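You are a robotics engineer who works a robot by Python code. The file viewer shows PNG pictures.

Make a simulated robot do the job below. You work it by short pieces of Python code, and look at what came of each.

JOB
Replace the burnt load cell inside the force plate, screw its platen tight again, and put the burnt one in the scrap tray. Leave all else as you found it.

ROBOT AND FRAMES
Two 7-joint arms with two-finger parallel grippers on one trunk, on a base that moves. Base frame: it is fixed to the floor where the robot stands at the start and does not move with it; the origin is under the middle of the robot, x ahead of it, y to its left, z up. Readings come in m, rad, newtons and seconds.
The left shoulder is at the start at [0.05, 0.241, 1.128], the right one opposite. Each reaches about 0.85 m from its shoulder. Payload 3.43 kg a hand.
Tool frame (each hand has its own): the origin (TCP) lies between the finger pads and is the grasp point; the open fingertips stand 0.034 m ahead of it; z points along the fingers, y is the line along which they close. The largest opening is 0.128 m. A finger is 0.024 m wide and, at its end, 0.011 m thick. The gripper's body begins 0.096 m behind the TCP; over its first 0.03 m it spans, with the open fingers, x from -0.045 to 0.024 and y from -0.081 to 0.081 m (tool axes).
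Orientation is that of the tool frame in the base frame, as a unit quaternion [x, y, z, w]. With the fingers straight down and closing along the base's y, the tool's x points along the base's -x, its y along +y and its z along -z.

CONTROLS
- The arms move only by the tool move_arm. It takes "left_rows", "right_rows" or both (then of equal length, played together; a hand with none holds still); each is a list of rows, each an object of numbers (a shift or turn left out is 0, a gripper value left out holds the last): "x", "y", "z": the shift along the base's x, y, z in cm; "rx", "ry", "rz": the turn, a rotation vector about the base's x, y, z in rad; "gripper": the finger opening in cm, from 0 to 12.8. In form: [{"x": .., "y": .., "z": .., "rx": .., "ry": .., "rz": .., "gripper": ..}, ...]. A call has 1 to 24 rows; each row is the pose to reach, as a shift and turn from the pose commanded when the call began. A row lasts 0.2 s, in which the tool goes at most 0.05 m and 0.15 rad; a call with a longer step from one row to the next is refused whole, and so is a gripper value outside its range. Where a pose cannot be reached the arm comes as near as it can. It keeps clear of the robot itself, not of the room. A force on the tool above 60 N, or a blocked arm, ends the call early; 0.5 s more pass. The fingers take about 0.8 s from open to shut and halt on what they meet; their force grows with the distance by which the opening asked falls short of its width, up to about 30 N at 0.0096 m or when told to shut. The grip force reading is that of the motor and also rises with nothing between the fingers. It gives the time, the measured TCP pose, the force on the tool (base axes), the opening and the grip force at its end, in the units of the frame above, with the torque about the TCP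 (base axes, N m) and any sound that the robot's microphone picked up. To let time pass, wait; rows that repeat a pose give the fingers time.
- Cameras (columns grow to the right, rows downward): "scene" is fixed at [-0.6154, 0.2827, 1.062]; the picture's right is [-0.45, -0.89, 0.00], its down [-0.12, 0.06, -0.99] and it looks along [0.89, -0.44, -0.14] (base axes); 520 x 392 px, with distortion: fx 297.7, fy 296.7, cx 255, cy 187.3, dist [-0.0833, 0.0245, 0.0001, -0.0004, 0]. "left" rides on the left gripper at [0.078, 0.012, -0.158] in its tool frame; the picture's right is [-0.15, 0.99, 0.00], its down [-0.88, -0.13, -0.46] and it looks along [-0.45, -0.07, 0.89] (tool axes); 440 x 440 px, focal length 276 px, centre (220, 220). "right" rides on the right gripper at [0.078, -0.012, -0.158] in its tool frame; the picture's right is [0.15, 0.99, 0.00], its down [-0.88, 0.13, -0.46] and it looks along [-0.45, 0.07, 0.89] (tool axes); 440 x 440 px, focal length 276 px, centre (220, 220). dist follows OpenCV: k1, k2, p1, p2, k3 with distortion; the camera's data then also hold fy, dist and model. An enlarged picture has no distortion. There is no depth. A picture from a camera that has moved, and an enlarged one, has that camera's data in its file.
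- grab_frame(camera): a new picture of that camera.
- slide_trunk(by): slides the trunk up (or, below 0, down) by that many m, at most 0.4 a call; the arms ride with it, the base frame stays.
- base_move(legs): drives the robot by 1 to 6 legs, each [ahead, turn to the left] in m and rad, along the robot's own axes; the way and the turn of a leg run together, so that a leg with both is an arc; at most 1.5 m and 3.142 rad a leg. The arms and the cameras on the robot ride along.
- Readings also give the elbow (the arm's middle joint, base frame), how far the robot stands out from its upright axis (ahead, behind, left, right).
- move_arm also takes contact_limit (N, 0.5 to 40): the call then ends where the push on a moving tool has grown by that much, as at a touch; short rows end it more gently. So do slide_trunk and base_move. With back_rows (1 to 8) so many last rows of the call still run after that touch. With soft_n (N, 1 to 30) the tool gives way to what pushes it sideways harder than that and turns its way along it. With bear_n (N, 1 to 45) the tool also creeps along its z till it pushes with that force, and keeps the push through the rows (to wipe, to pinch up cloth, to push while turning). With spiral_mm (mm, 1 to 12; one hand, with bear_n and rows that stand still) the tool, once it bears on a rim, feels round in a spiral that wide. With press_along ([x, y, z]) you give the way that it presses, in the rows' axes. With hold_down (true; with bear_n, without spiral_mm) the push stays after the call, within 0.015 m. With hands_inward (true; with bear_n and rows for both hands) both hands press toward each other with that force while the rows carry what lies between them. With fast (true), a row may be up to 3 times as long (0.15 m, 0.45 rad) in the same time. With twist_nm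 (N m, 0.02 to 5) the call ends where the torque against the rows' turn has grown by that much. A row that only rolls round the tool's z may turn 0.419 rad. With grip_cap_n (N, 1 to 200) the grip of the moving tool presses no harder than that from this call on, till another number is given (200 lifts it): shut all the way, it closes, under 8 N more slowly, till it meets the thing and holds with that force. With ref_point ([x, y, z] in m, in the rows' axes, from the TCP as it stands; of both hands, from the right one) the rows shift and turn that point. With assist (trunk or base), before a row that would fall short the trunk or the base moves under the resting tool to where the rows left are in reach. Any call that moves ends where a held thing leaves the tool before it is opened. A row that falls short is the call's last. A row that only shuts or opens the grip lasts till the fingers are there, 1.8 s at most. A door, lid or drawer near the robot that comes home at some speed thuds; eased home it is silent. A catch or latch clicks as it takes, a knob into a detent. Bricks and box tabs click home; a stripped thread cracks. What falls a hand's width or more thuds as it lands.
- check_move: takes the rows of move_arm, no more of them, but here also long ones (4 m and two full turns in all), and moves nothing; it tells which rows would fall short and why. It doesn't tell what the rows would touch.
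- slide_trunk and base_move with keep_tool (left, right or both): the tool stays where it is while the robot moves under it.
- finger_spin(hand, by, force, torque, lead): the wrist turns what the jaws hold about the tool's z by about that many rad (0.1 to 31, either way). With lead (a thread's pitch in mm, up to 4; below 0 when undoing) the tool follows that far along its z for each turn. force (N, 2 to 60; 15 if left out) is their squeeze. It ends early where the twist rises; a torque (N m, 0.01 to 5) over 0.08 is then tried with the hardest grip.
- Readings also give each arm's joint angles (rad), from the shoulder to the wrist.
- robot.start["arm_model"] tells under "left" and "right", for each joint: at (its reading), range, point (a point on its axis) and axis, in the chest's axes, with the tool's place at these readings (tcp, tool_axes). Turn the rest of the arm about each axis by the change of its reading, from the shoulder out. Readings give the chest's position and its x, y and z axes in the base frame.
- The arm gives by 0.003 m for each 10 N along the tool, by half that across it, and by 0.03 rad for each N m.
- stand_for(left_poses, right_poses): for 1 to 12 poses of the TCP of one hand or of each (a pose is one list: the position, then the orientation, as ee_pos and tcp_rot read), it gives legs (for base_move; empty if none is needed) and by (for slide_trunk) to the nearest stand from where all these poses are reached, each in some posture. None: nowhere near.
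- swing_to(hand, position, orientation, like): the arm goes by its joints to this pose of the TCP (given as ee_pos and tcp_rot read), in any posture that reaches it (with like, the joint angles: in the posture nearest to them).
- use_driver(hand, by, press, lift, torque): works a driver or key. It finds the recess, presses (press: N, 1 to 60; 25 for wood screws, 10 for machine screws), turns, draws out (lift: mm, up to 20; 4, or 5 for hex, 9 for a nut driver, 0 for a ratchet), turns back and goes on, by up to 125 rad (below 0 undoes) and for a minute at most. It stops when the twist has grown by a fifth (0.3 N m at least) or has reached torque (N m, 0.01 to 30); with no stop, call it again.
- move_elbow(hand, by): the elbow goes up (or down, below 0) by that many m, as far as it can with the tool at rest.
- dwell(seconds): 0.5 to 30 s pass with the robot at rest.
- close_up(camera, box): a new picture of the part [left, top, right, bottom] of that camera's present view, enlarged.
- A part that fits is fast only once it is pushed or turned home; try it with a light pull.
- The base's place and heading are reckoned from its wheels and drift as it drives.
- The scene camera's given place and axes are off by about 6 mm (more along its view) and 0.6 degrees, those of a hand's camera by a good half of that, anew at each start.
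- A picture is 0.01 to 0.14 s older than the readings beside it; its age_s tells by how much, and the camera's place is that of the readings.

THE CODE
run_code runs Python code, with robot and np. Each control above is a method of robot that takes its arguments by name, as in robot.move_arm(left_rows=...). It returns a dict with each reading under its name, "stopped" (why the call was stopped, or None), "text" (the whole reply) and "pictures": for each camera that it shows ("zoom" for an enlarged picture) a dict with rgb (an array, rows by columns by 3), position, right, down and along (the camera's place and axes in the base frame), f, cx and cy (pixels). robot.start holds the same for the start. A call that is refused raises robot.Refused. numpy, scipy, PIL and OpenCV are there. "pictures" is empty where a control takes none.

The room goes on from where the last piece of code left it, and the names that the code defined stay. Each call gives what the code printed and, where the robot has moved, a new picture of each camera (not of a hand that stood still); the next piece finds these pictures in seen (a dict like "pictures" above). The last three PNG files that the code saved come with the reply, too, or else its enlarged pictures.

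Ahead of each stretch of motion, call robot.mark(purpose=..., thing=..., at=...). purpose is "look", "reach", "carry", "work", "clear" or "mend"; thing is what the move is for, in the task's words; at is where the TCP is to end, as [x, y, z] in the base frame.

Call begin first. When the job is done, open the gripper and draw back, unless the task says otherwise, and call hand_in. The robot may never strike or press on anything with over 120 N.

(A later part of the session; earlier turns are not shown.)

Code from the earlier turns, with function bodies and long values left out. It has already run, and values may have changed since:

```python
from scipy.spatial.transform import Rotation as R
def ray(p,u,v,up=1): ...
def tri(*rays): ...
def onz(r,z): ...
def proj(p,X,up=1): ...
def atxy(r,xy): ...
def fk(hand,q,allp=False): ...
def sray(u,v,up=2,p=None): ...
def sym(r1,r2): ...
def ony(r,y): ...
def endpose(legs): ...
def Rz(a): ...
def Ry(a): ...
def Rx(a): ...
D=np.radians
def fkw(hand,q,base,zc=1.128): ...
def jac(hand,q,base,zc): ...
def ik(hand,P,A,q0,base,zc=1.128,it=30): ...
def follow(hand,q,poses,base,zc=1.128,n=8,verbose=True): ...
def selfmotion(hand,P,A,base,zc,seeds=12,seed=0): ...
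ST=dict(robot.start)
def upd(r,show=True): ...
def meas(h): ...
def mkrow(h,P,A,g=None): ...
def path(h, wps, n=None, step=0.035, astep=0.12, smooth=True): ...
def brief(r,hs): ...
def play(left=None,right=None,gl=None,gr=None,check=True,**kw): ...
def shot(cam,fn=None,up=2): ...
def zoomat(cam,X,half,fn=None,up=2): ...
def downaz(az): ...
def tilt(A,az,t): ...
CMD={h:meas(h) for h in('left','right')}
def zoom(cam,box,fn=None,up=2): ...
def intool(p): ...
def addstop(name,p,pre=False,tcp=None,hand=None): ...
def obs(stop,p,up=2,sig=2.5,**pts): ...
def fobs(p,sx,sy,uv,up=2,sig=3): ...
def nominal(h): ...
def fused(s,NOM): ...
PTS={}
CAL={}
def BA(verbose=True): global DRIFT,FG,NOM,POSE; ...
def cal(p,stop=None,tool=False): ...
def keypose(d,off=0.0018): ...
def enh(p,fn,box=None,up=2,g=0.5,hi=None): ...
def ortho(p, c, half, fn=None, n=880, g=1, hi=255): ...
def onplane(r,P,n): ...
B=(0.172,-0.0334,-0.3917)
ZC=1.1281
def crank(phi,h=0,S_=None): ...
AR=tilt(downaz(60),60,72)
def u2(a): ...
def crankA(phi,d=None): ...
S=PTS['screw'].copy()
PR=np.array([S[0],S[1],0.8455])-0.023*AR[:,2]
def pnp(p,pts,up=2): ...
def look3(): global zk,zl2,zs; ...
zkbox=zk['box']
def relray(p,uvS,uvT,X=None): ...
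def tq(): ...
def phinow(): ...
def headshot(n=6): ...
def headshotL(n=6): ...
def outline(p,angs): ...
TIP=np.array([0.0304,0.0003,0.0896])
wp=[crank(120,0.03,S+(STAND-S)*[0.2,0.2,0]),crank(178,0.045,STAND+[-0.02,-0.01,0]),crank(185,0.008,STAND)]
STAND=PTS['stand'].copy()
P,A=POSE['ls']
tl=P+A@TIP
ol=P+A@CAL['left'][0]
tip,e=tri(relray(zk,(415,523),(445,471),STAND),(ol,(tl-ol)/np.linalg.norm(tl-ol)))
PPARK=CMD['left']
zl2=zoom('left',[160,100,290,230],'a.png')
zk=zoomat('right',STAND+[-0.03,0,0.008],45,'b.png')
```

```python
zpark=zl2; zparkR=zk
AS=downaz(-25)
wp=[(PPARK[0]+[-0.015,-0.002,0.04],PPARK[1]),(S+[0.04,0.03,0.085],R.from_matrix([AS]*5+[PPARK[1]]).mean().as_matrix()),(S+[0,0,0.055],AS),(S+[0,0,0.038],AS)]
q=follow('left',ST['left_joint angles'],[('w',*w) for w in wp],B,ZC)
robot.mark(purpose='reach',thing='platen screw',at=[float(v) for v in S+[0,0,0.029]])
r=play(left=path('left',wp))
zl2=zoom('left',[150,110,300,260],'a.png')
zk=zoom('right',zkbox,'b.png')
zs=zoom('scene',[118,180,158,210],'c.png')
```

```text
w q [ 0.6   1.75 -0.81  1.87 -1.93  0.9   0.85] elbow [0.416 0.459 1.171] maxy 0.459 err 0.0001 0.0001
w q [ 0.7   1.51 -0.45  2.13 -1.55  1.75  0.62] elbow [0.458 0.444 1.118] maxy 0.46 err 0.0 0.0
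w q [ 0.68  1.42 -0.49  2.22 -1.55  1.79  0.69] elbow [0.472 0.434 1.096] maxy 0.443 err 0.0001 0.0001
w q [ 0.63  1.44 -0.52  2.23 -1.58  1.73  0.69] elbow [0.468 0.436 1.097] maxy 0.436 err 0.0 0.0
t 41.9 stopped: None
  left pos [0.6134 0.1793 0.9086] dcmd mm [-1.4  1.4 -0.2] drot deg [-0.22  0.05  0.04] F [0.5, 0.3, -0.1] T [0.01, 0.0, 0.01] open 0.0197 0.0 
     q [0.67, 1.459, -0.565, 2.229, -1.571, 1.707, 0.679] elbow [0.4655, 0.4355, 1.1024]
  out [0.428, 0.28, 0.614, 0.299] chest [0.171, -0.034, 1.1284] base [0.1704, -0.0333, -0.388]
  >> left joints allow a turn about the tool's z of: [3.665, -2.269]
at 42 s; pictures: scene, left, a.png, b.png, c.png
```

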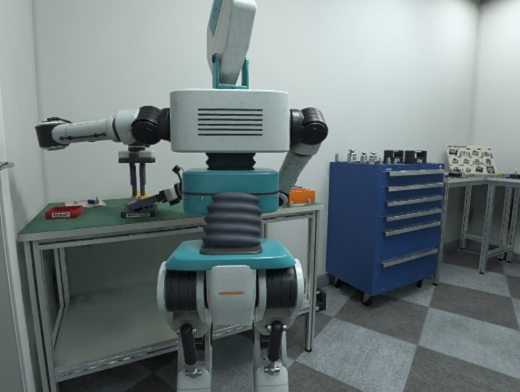

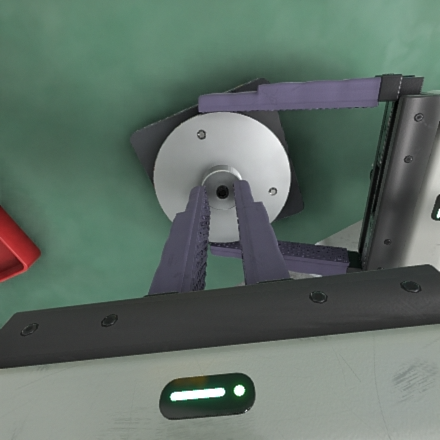

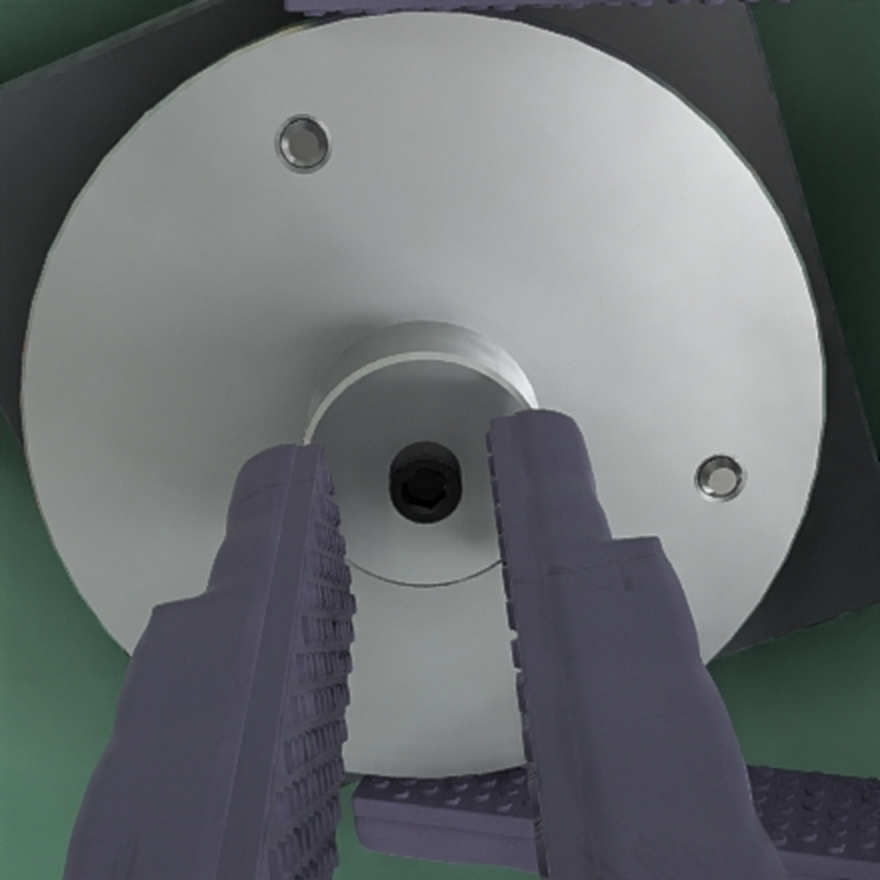

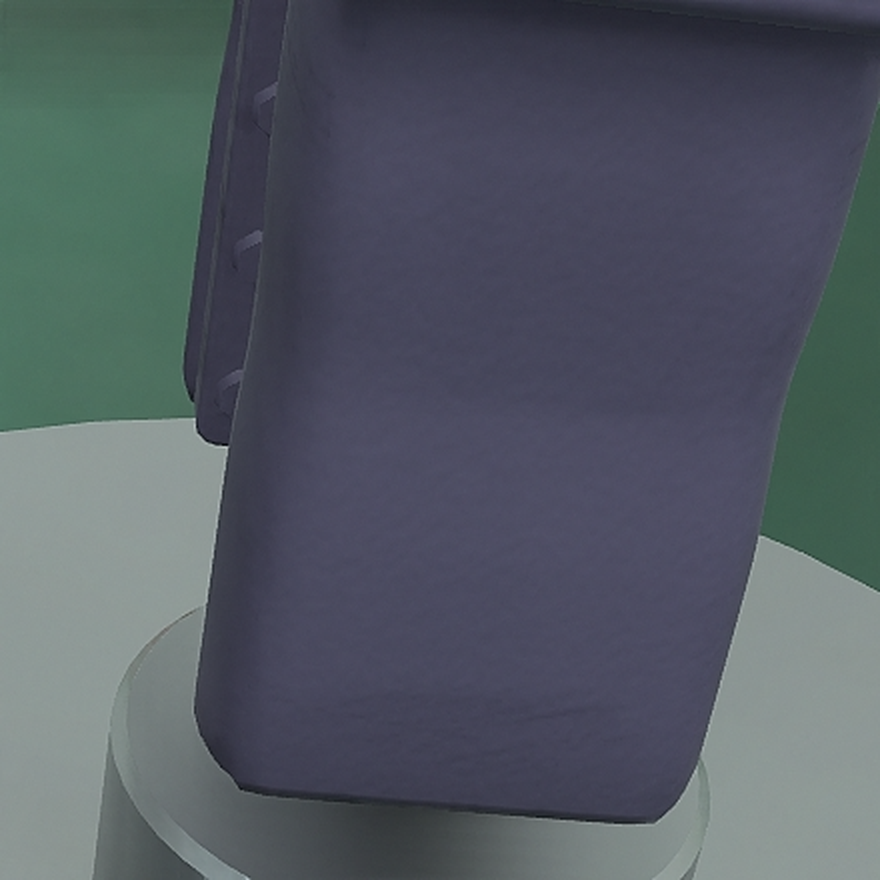

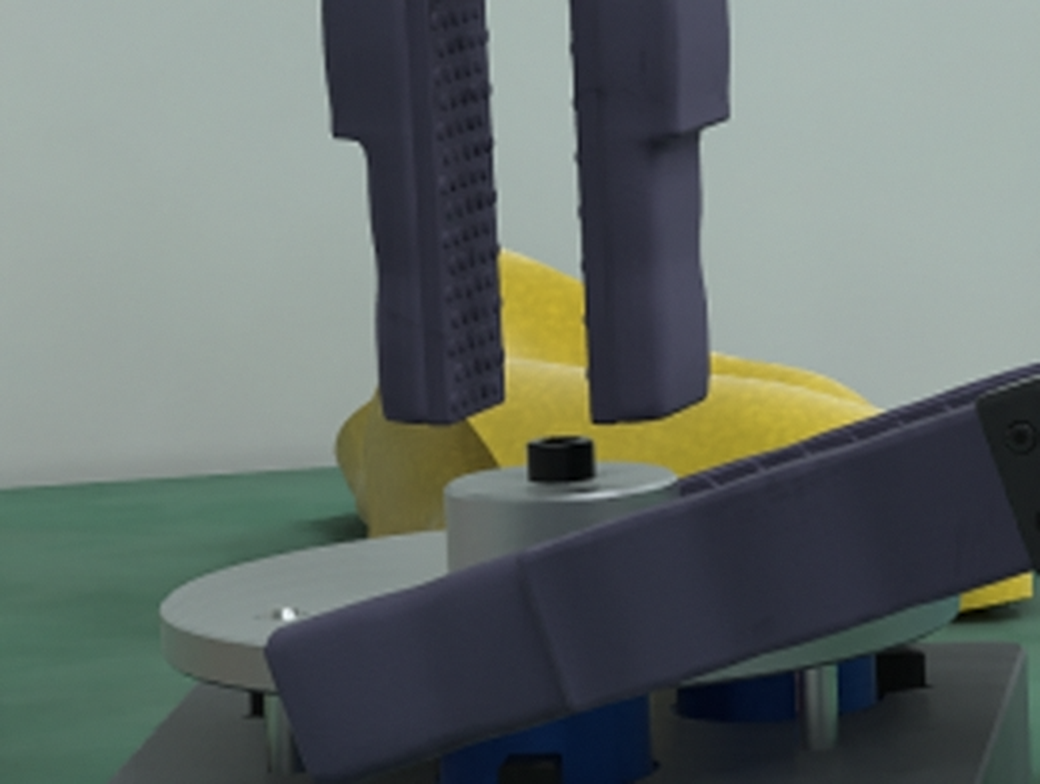

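```python
addstop('lsp',zl2); obs('lsp',zl2,pinB=(302,146),pinR=(721,480),screw=(426,489))
fobs(zl2,1,-1,(322,445),sig=2);fobs(zl2,1,1,(489,420),sig=2)
BA(False); S=PTS['screw'].copy(); print(S,(POSE['lsp'][0]-S)*1e3,np.degrees(R.from_matrix(POSE['lsp'][1]@AS.T).as_rotvec()))
CMD['left']=(POSE['lsp'][0],AS)
r=play(left=[(S+[0,0,h],AS) for h in(0.035,0.031,0.029)],gl=1.6)
zs=zoom('scene',[118,180,158,210],'c.png')
assert abs(ST['left_force'][2])<2.5
robot.mark(purpose='work',thing='platen screw (spin out)',at=[float(v) for v in S+[0,0,0.037]])
r=upd(robot.finger_spin(hand='left',by=-12.5,force=15,lead=-1.0),False); brief(r,['left','right'])
zs=zoom('scene',[118,180,158,210],'b.png')
zl2=zoom('left',[150,110,300,260],'a.png')
```

```text
[0.6149 0.1779 0.8706] [-1.0787  1.8993 38.0342] [-0.2254  0.0803  0.0056]
t 42.9 stopped: None
  left pos [0.6137 0.1754 0.9003] dcmd mm [-1.2 -2.5  0.7] drot deg [-0.22  0.05  0.04] F [-0.1, 1.4, -0.3] T [-0.01, 0.02, -0.02] open 0.0161 0.1 
     q [0.658, 1.443, -0.578, 2.225, -1.597, 1.696, 0.684] elbow [0.4661, 0.4366, 1.097]
  out [0.43, 0.28, 0.614, 0.299] chest [0.171, -0.034, 1.1284] base [0.1704, -0.0333, -0.388]
  >> left joints allow a turn about the tool's z of: [3.665, -2.269]
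t 72.7 stopped: None
  left pos [0.6157 0.1783 0.906 ] dcmd mm [0.8 0.4 6.4] drot deg [-0.27 -0.17 -2.88] F [-0.3, 0.2, -0.5] T [0.0, 0.04, 0.02] open 0.0162 0.0 
     q [0.562, 1.428, -0.454, 2.227, -1.597, 1.73, 0.63] elbow [0.4663, 0.4351, 1.0903]
  right pos [0.6049 0.1601 0.851 ] dcmd mm [ 1.1  1.1 -1.6] drot deg [ 0.08  0.08 -0.13] F [-0.2, 0.3, -0.5] T [0.0, 0.01, 0.03] open 0.1155 29.8 
     q [0.675, -0.157, -1.367, 1.449, -2.499, 0.466, -0.003] elbow [0.328, -0.2859, 0.8955]
  out [0.428, 0.28, 0.614, 0.299] chest [0.171, -0.034, 1.1285] base [0.1704, -0.0333, -0.388]
  >> left_mean force: [0.08, 0.16, -3.57]
  >> right_mean force: [-0.22, -0.02, 0.84]
  >> fingers rolled: -12.497
  >> strokes: 6
at 73 s; pictures: scene, left, c.png, b.png, a.png
```

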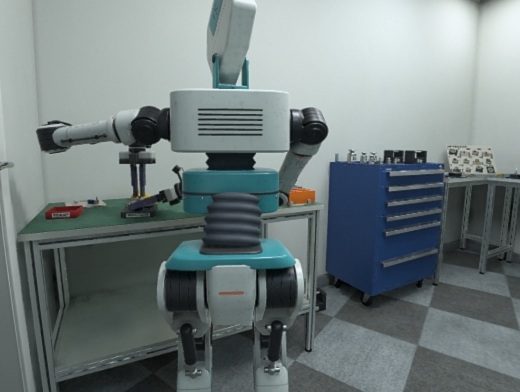

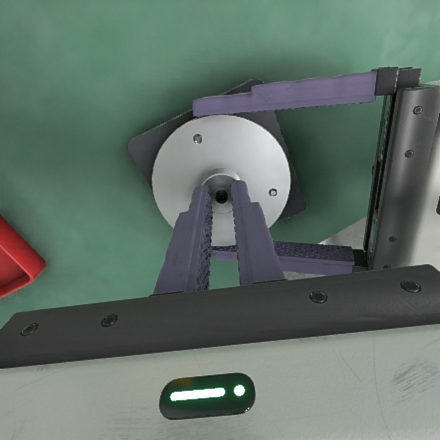

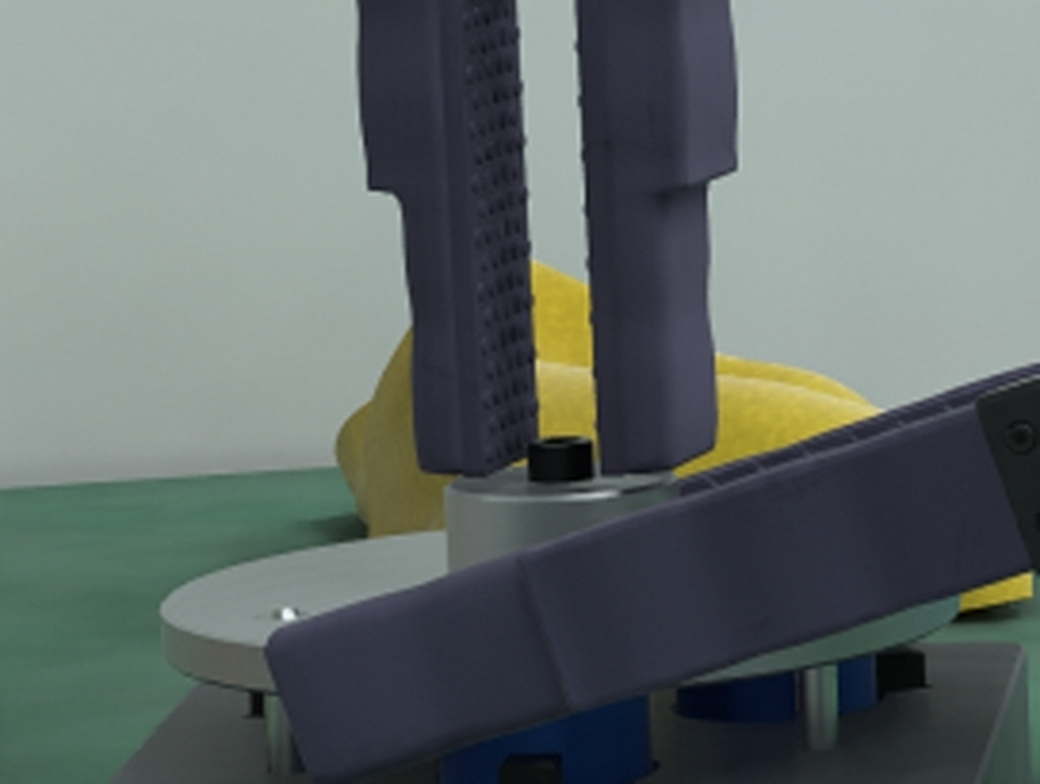

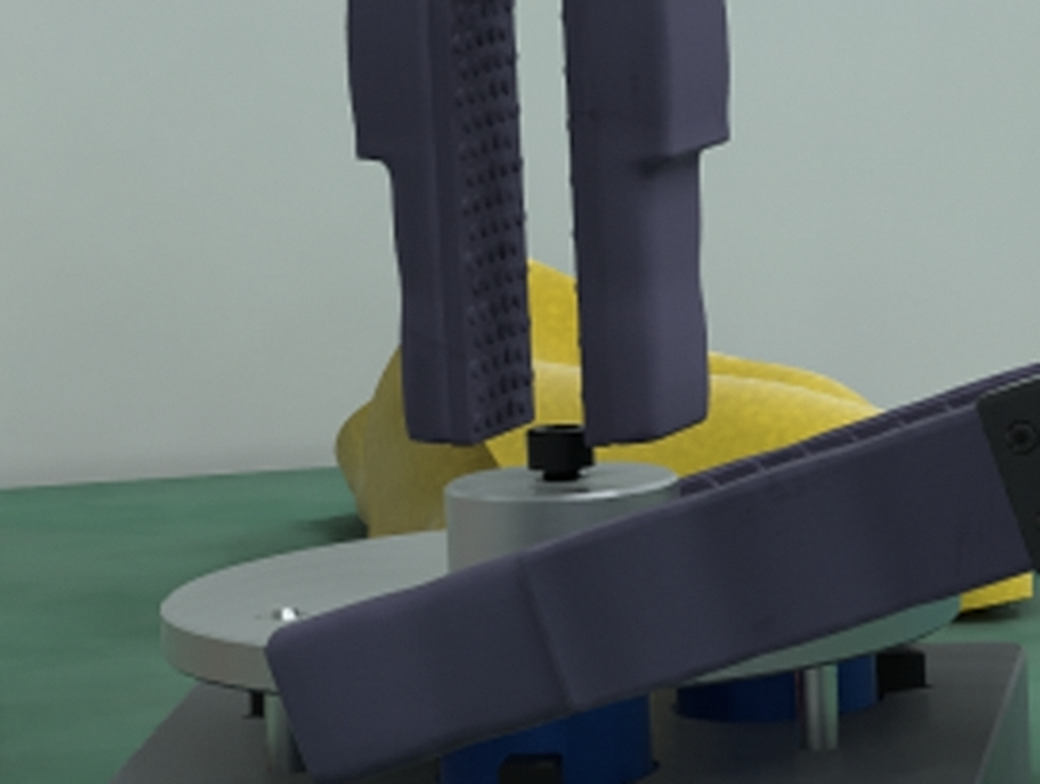

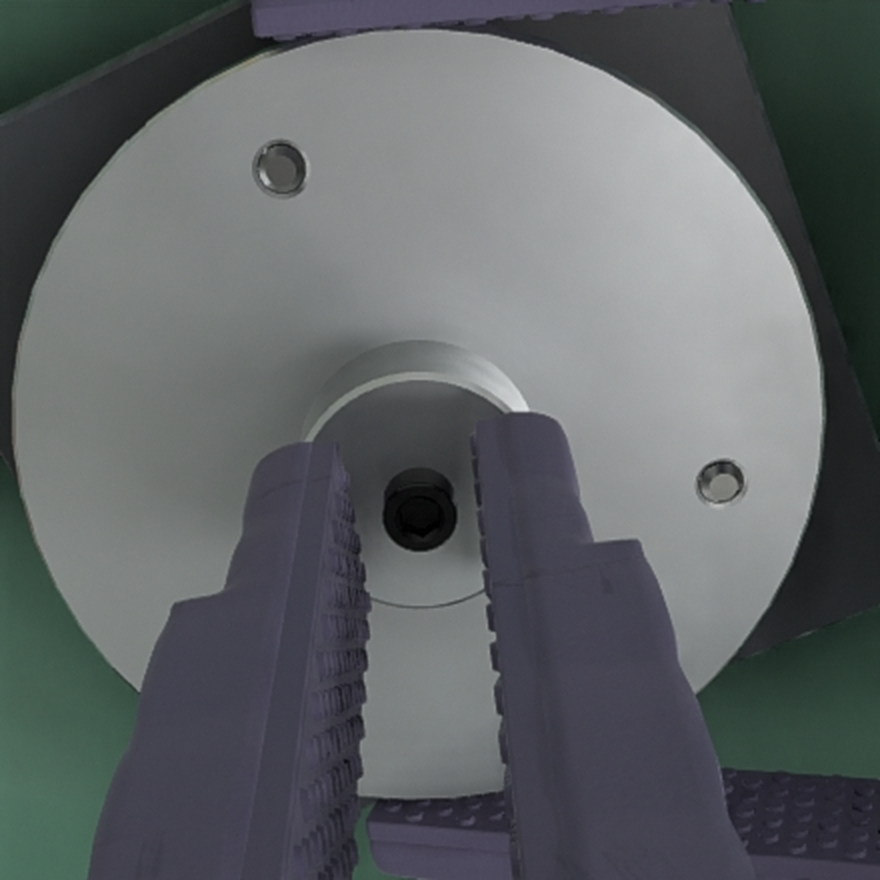

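```python
P,A=pnp(zl2,[(PTS['pinB'],(280,171)),(PTS['pinR'],(722,485))]); print((P-S)*1e3)
CMD['left']=(np.r_[P[:2],S[2]+0.0355],Rz(D(-2.88))@AS); AS2=CMD['left'][1]
r=play(left=[(S+[0,0,h],AS2) for h in(0.031,0.029)])
zs=zoom('scene',[118,180,158,210],'c.png')
assert abs(ST['left_force'][2])<2.5
r=upd(robot.finger_spin(hand='left',by=-19,force=22,lead=-1.0),False); brief(r,['left','right'])
zs=zoom('scene',[118,180,158,210],'b.png')
zl2=zoom('left',[150,110,300,260],'a.png')
```

```text
[-0.0127  0.1785 35.4534]
t 73.4 stopped: None
  left pos [0.615  0.1767 0.8981] dcmd mm [ 0.1 -1.2 -1.5] drot deg [-0.22  0.06  0.11] F [0.4, -1.3, -0.4] T [0.01, -0.01, -0.01] open 0.0162 0.1 
     q [0.55, 1.422, -0.464, 2.224, -1.613, 1.717, 0.627] elbow [0.4674, 0.438, 1.0908]
  out [0.429, 0.28, 0.614, 0.299] chest [0.171, -0.034, 1.1284] base [0.1704, -0.0333, -0.388]
  >> left joints allow a turn about the tool's z of: [3.491, -2.269]
t 104.8 stopped: it has come off its thread and is still held
  left pos [0.614  0.1774 0.9067] dcmd mm [-0.9 -0.5  7.1] drot deg [  0.16  -0.46 111.31] F [0.1, 0.1, 0.4] T [0.01, -0.04, 0.0] open 0.0084 20.9 
     q [0.534, 1.4, -0.412, 2.229, -1.613, 1.766, 2.581] elbow [0.4692, 0.4342, 1.0886]
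  right pos [0.6049 0.1601 0.851 ] dcmd mm [ 1.1  1.1 -1.6] drot deg [ 0.08  0.08 -0.13] F [0.6, 0.3, 0.2] T [0.02, -0.02, 0.02] open 0.1155 29.9 
     q [0.675, -0.157, -1.367, 1.449, -2.501, 0.468, -0.003] elbow [0.328, -0.2859, 0.8955]
  out [0.4, 0.28, 0.613, 0.299] chest [0.171, -0.034, 1.1284] base [0.1704, -0.0333, -0.388]
  >> fingers rolled: -14.486
  >> strokes: 6
  >> stopped: it has come off its thread and is still held
at 105 s; pictures: scene, left, c.png, b.png, a.png
```

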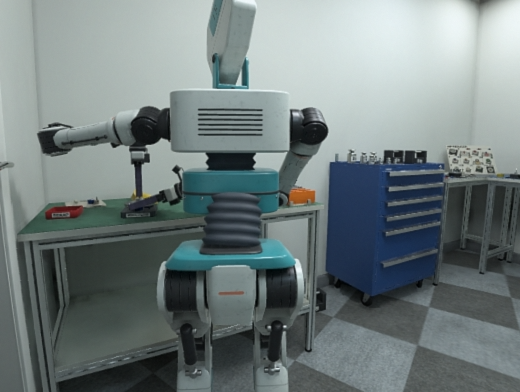

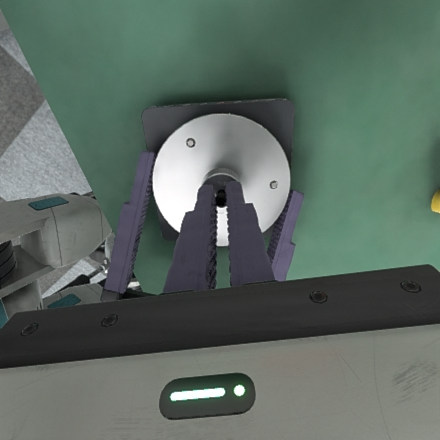

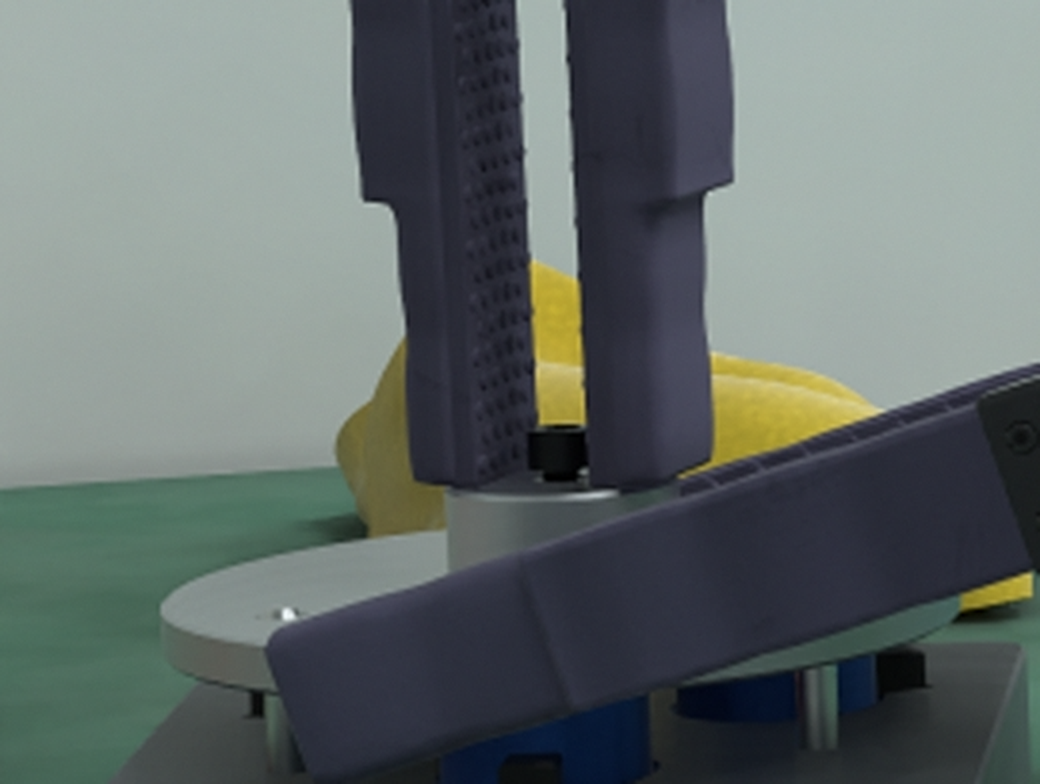

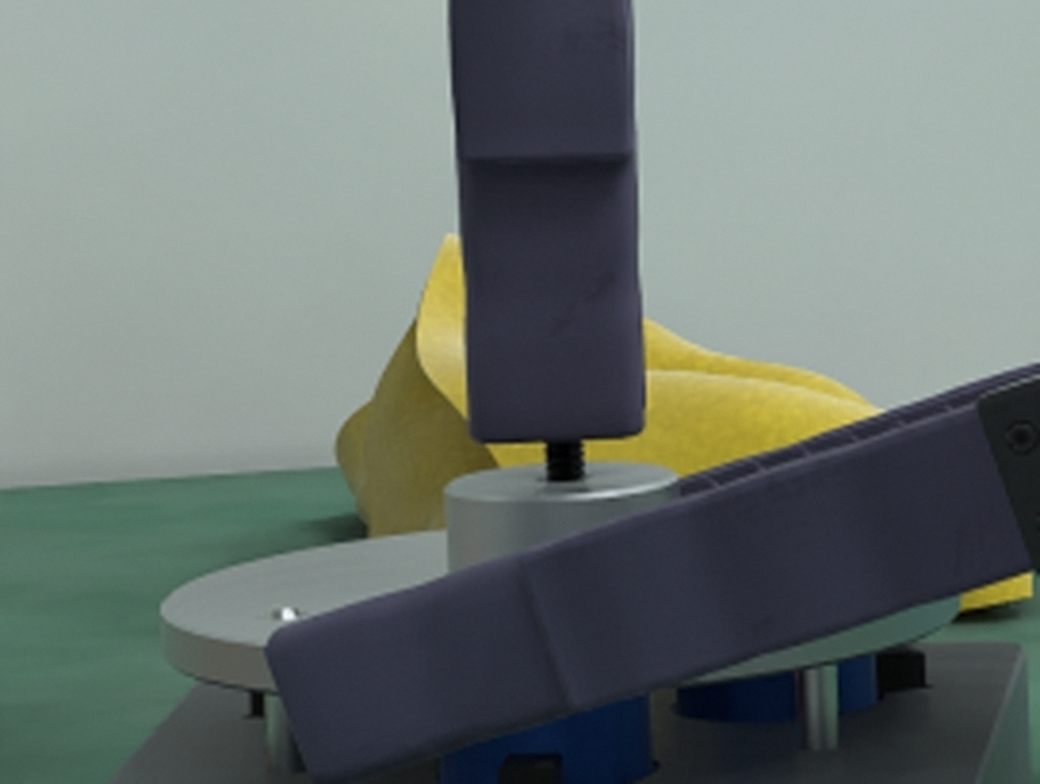

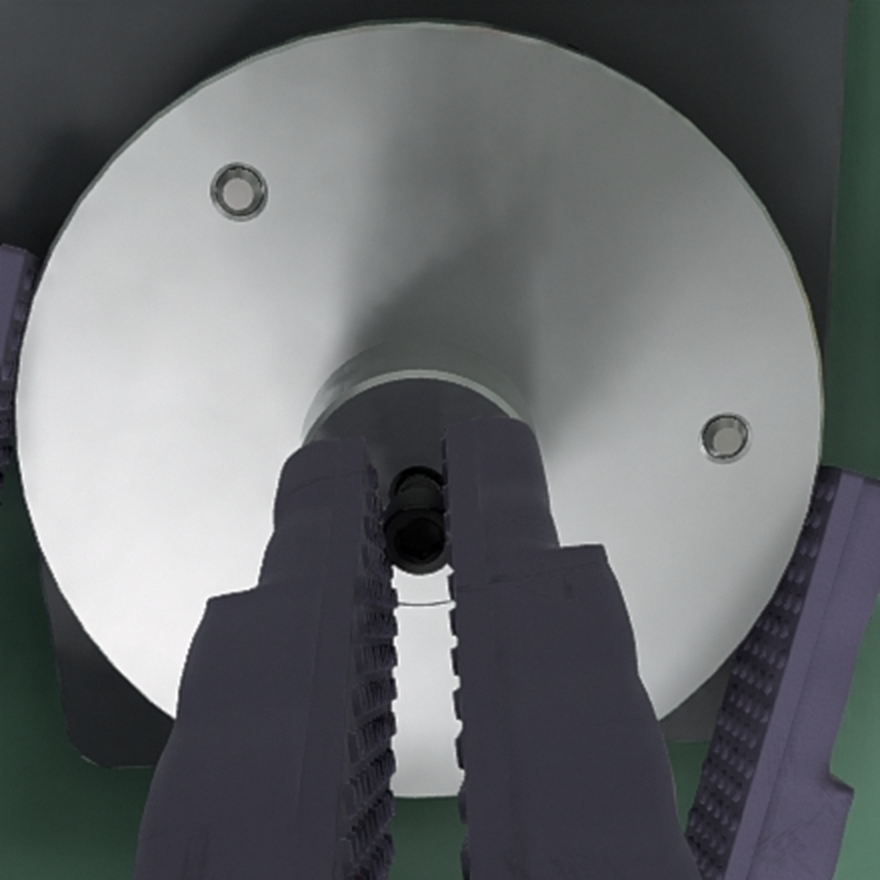

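```python
P,A=pnp(zl2,[(PTS['pinL'],(238,193)),(PTS['pinB'],(726,441))]); print((P-S)*1e3)
CMD['left']=(P,A)
zr0=zoom('right',[130,120,310,300]); HOME=CMD['right']
robot.mark(purpose='carry',thing='platen (lift off and hold aside)',at=[float(v) for v in PR+[0,-0.17,0.06]])
r=play(right=[(PR+[0,0,h],AR) for h in(0.001,0.0025,0.004,0.0055)],contact_limit=8)
zs=zoom('scene',[112,175,168,217],'b.png')
zr=zoom('right',[130,120,310,300],'a.png')
```

```text
[-0.1052 -0.3039 36.021 ]
t 105.9 stopped: None
  right pos [0.6044 0.1592 0.855 ] dcmd mm [ 0.6  0.2 -3.1] drot deg [-0.19  0.18 -0.31] F [2.1, -0.6, -4.3] T [-0.06, -0.04, 0.05] open 0.1155 29.8 
     q [0.677, -0.159, -1.36, 1.463, -2.506, 0.485, 0.003] elbow [0.328, -0.2859, 0.8955]
  out [0.399, 0.28, 0.614, 0.299] chest [0.1714, -0.0339, 1.1283] base [0.1704, -0.0333, -0.388]
  >> right joints allow a turn about the tool's z of: [0.698, -3.84]
at 106 s; pictures: scene, right, b.png, a.png
```

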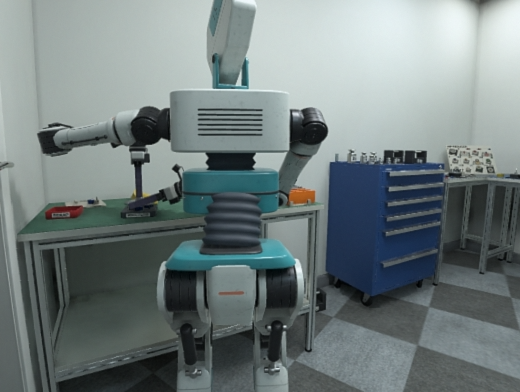

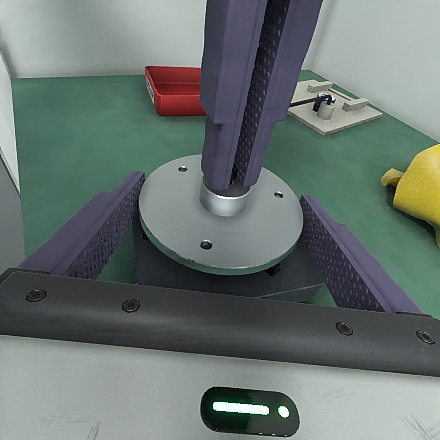

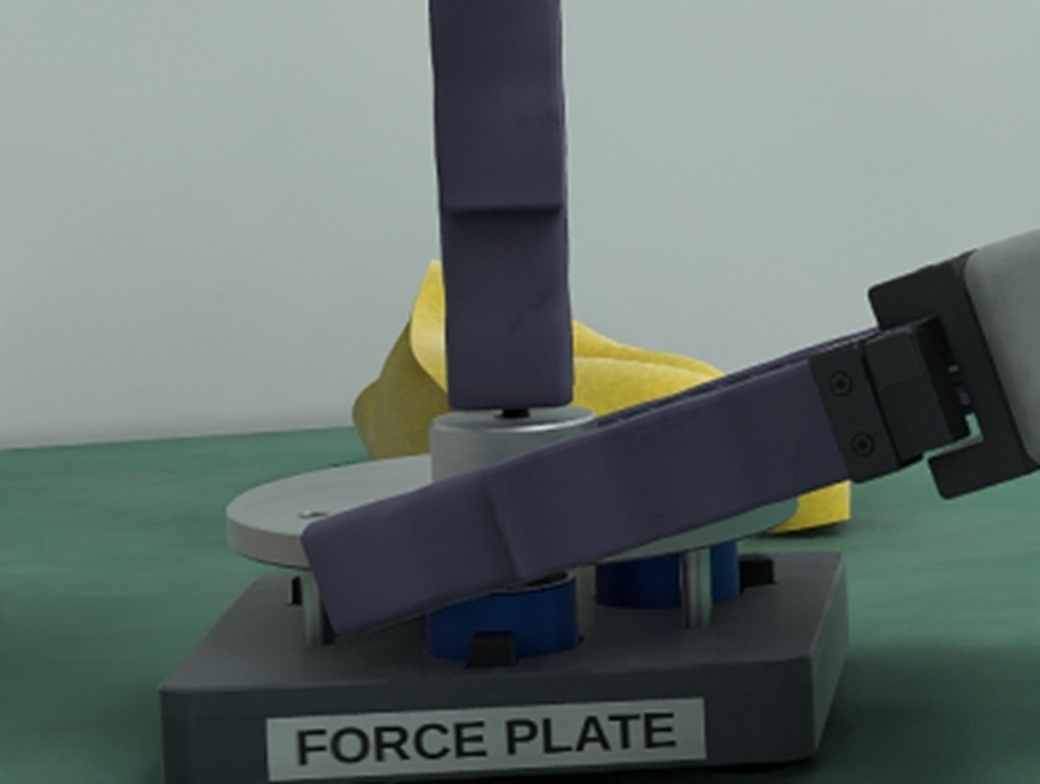

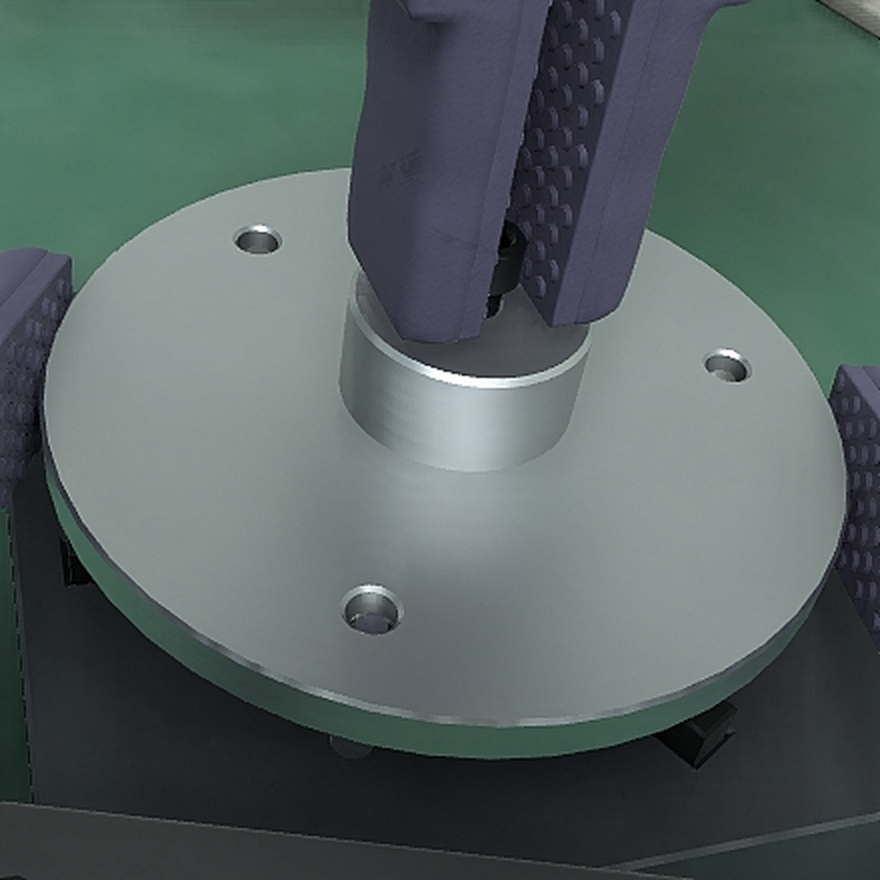

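```python
PL,AL=CMD['left']
r=play(right=[(PR+[0.0002,0,0.0055+h],AR) for h in(0.003,0.007,0.012,0.017,0.022)],left=[(PL+[0,0,h],AL) for h in(0.002,0.0055,0.010,0.015,0.020)],gl=[None,None,None,1.7,1.7],contact_limit=8)
zs=zoom('scene',[112,172,168,214],'b.png')
zr=zoom('right',[130,120,310,300],'a.png')
```

```text
t 108.1 stopped: None
  left pos [0.6151 0.1779 0.9263] dcmd mm [ 0.3  0.3 -0.3] drot deg [ 0.04 -0.   -0.12] F [-0.5, -0.2, -0.2] T [0.03, 0.01, 0.0] open 0.0167 0.2 
     q [0.593, 1.382, -0.389, 2.224, -1.573, 1.836, 2.59] elbow [0.4732, 0.4316, 1.0857]
  right pos [0.6046 0.1584 0.8778] dcmd mm [ 0.6 -0.6 -2.3] drot deg [-0.23  0.24 -0.35] F [-0.6, 0.3, -3.3] T [-0.06, 0.04, -0.03] open 0.1155 30.0 
     q [0.691, -0.166, -1.33, 1.508, -2.513, 0.546, 0.024] elbow [0.3334, -0.2836, 0.8994]
  out [0.399, 0.28, 0.613, 0.299] chest [0.1712, -0.0339, 1.1284] base [0.1704, -0.0333, -0.388]
  >> left joints allow a turn about the tool's z of: [5.585, -0.349]
  >> right joints allow a turn about the tool's z of: [0.698, -3.84]
at 108 s; pictures: scene, right, left, b.png, a.png
```

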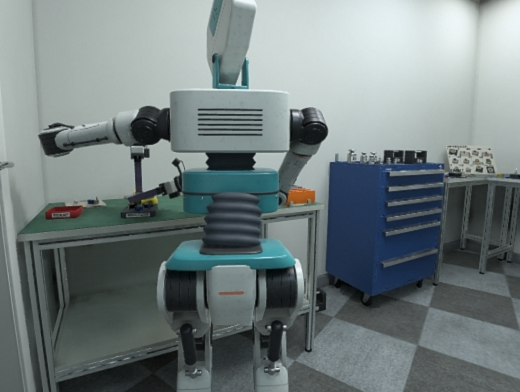

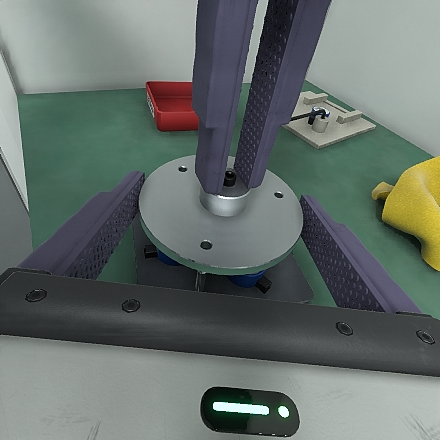

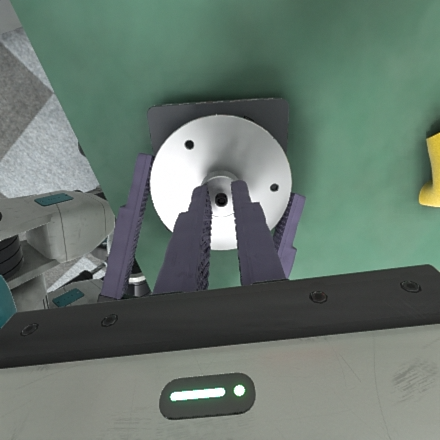

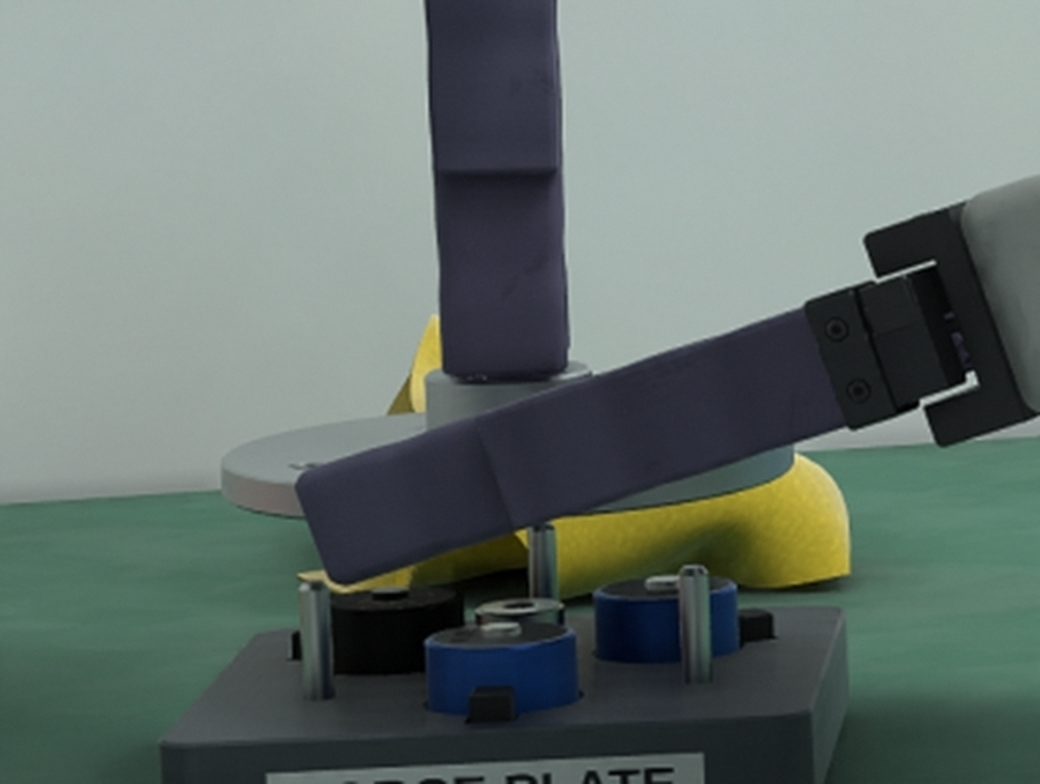

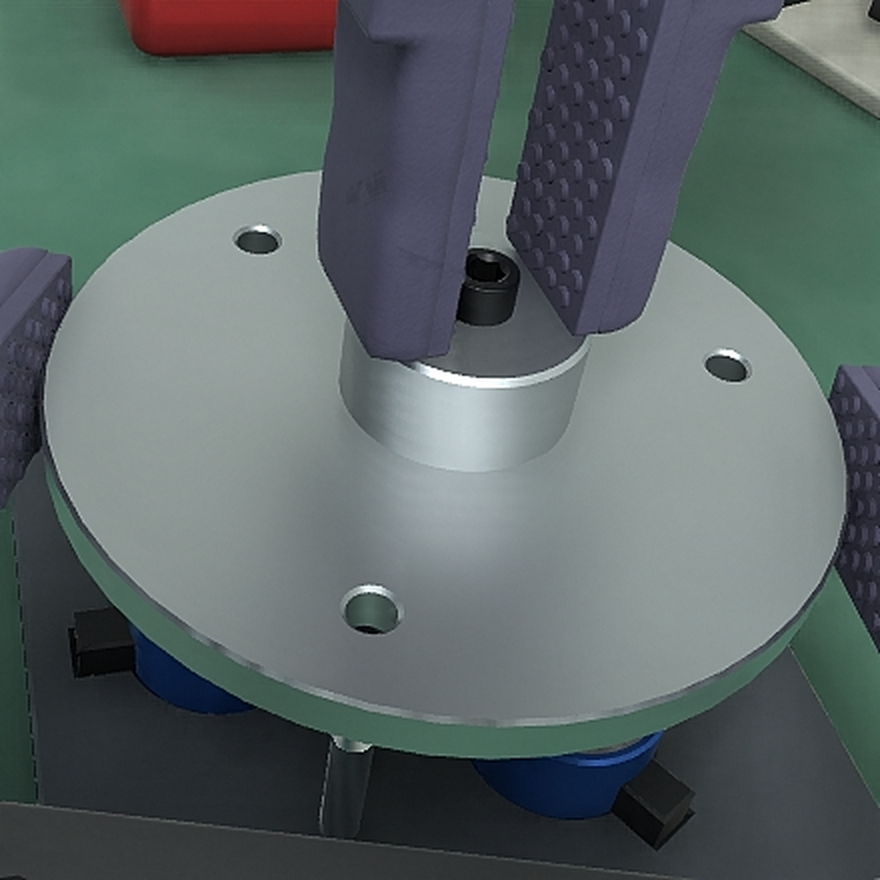

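```python
zr_hold=zr
PLAZ=np.degrees(np.arctan2(*(PTS['pinB']-S)[1::-1])); print(PLAZ)
CB=np.r_[(S+0.033*u2(PLAZ+60))[:2],0.840]; AB=downaz(PLAZ+60)
RUP=CMD['right'][0].copy(); RAWAY=RUP+[-0.03,-0.135,0.008]
follow('right',ST['right_joint angles'],[('away',RAWAY,AR)],B,ZC)
pr=[CMD['right']]*2+path('right',[(RAWAY,AR)],n=6)
PL,AL=CMD['left']
ro=lambda f:R.from_rotvec(R.from_matrix(AB@AL.T).as_rotvec()*f).as_matrix()@AL
hov=CB+[0,0,0.034+0.02]
pl=[(PL+[0,0,0.008],AL),(PL+[0,0,0.016],ro(0.05))]+[(np.r_[PL[:2]+(hov-PL)[:2]*f,PL[2]+0.02],ro(f)) for f in(0.2,0.4,0.6,0.8)]+[(np.r_[hov[:2],PL[2]+0.016],ro(0.95)),(np.r_[hov[:2],PL[2]],AB),(hov+[0,0,0.012],AB),(hov,AB)]
r=play(left=pl,right=pr,gl=[1.7,2.0,2.6,3.2,3.8,4.0,4.0,4.0,4.0,4.0])
zl2=zoom('left',[140,130,310,300],'a.png')
zr=zoomat('right',S+[0,0,-0.03],70,'b.png')
zs=zoom('scene',[112,178,168,220],'c.png')
```

```text
-11.922059694665808
away q [ 0.76  0.27 -1.3   1.89 -2.29  0.53 -0.03] elbow [ 0.297 -0.417  0.911] maxy -0.302 err 0.0 0.0
t 110.5 stopped: None
  left pos [0.6361 0.2016 0.8937] dcmd mm [-0.8 -0.9 -0.3] drot deg [-0.19  0.42  0.18] F [0.2, 0.3, -0.2] T [-0.01, 0.02, 0.0] open 0.0405 0.1 
     q [0.468, 1.477, -0.417, 2.136, -1.609, 1.66, 1.838] elbow [0.4619, 0.4426, 1.1032]
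  right pos [0.5733 0.0247 0.8838] dcmd mm [-0.7  0.7 -4.3] drot deg [-0.16  0.31 -0.21] F [-0.1, 0.1, -2.9] T [-0.06, 0.03, -0.01] open 0.1155 29.8 
     q [0.744, 0.269, -1.302, 1.887, -2.306, 0.531, -0.028] elbow [0.2946, -0.4143, 0.9077]
  out [0.423, 0.28, 0.614, 0.362] chest [0.1712, -0.034, 1.1279] base [0.1704, -0.0333, -0.388]
  >> left joints allow a turn about the tool's z of: [4.712, -1.047]
  >> right joints allow a turn about the tool's z of: [2.094, -3.84]
at 110 s; pictures: scene, right, left, a.png, b.png, c.png
```

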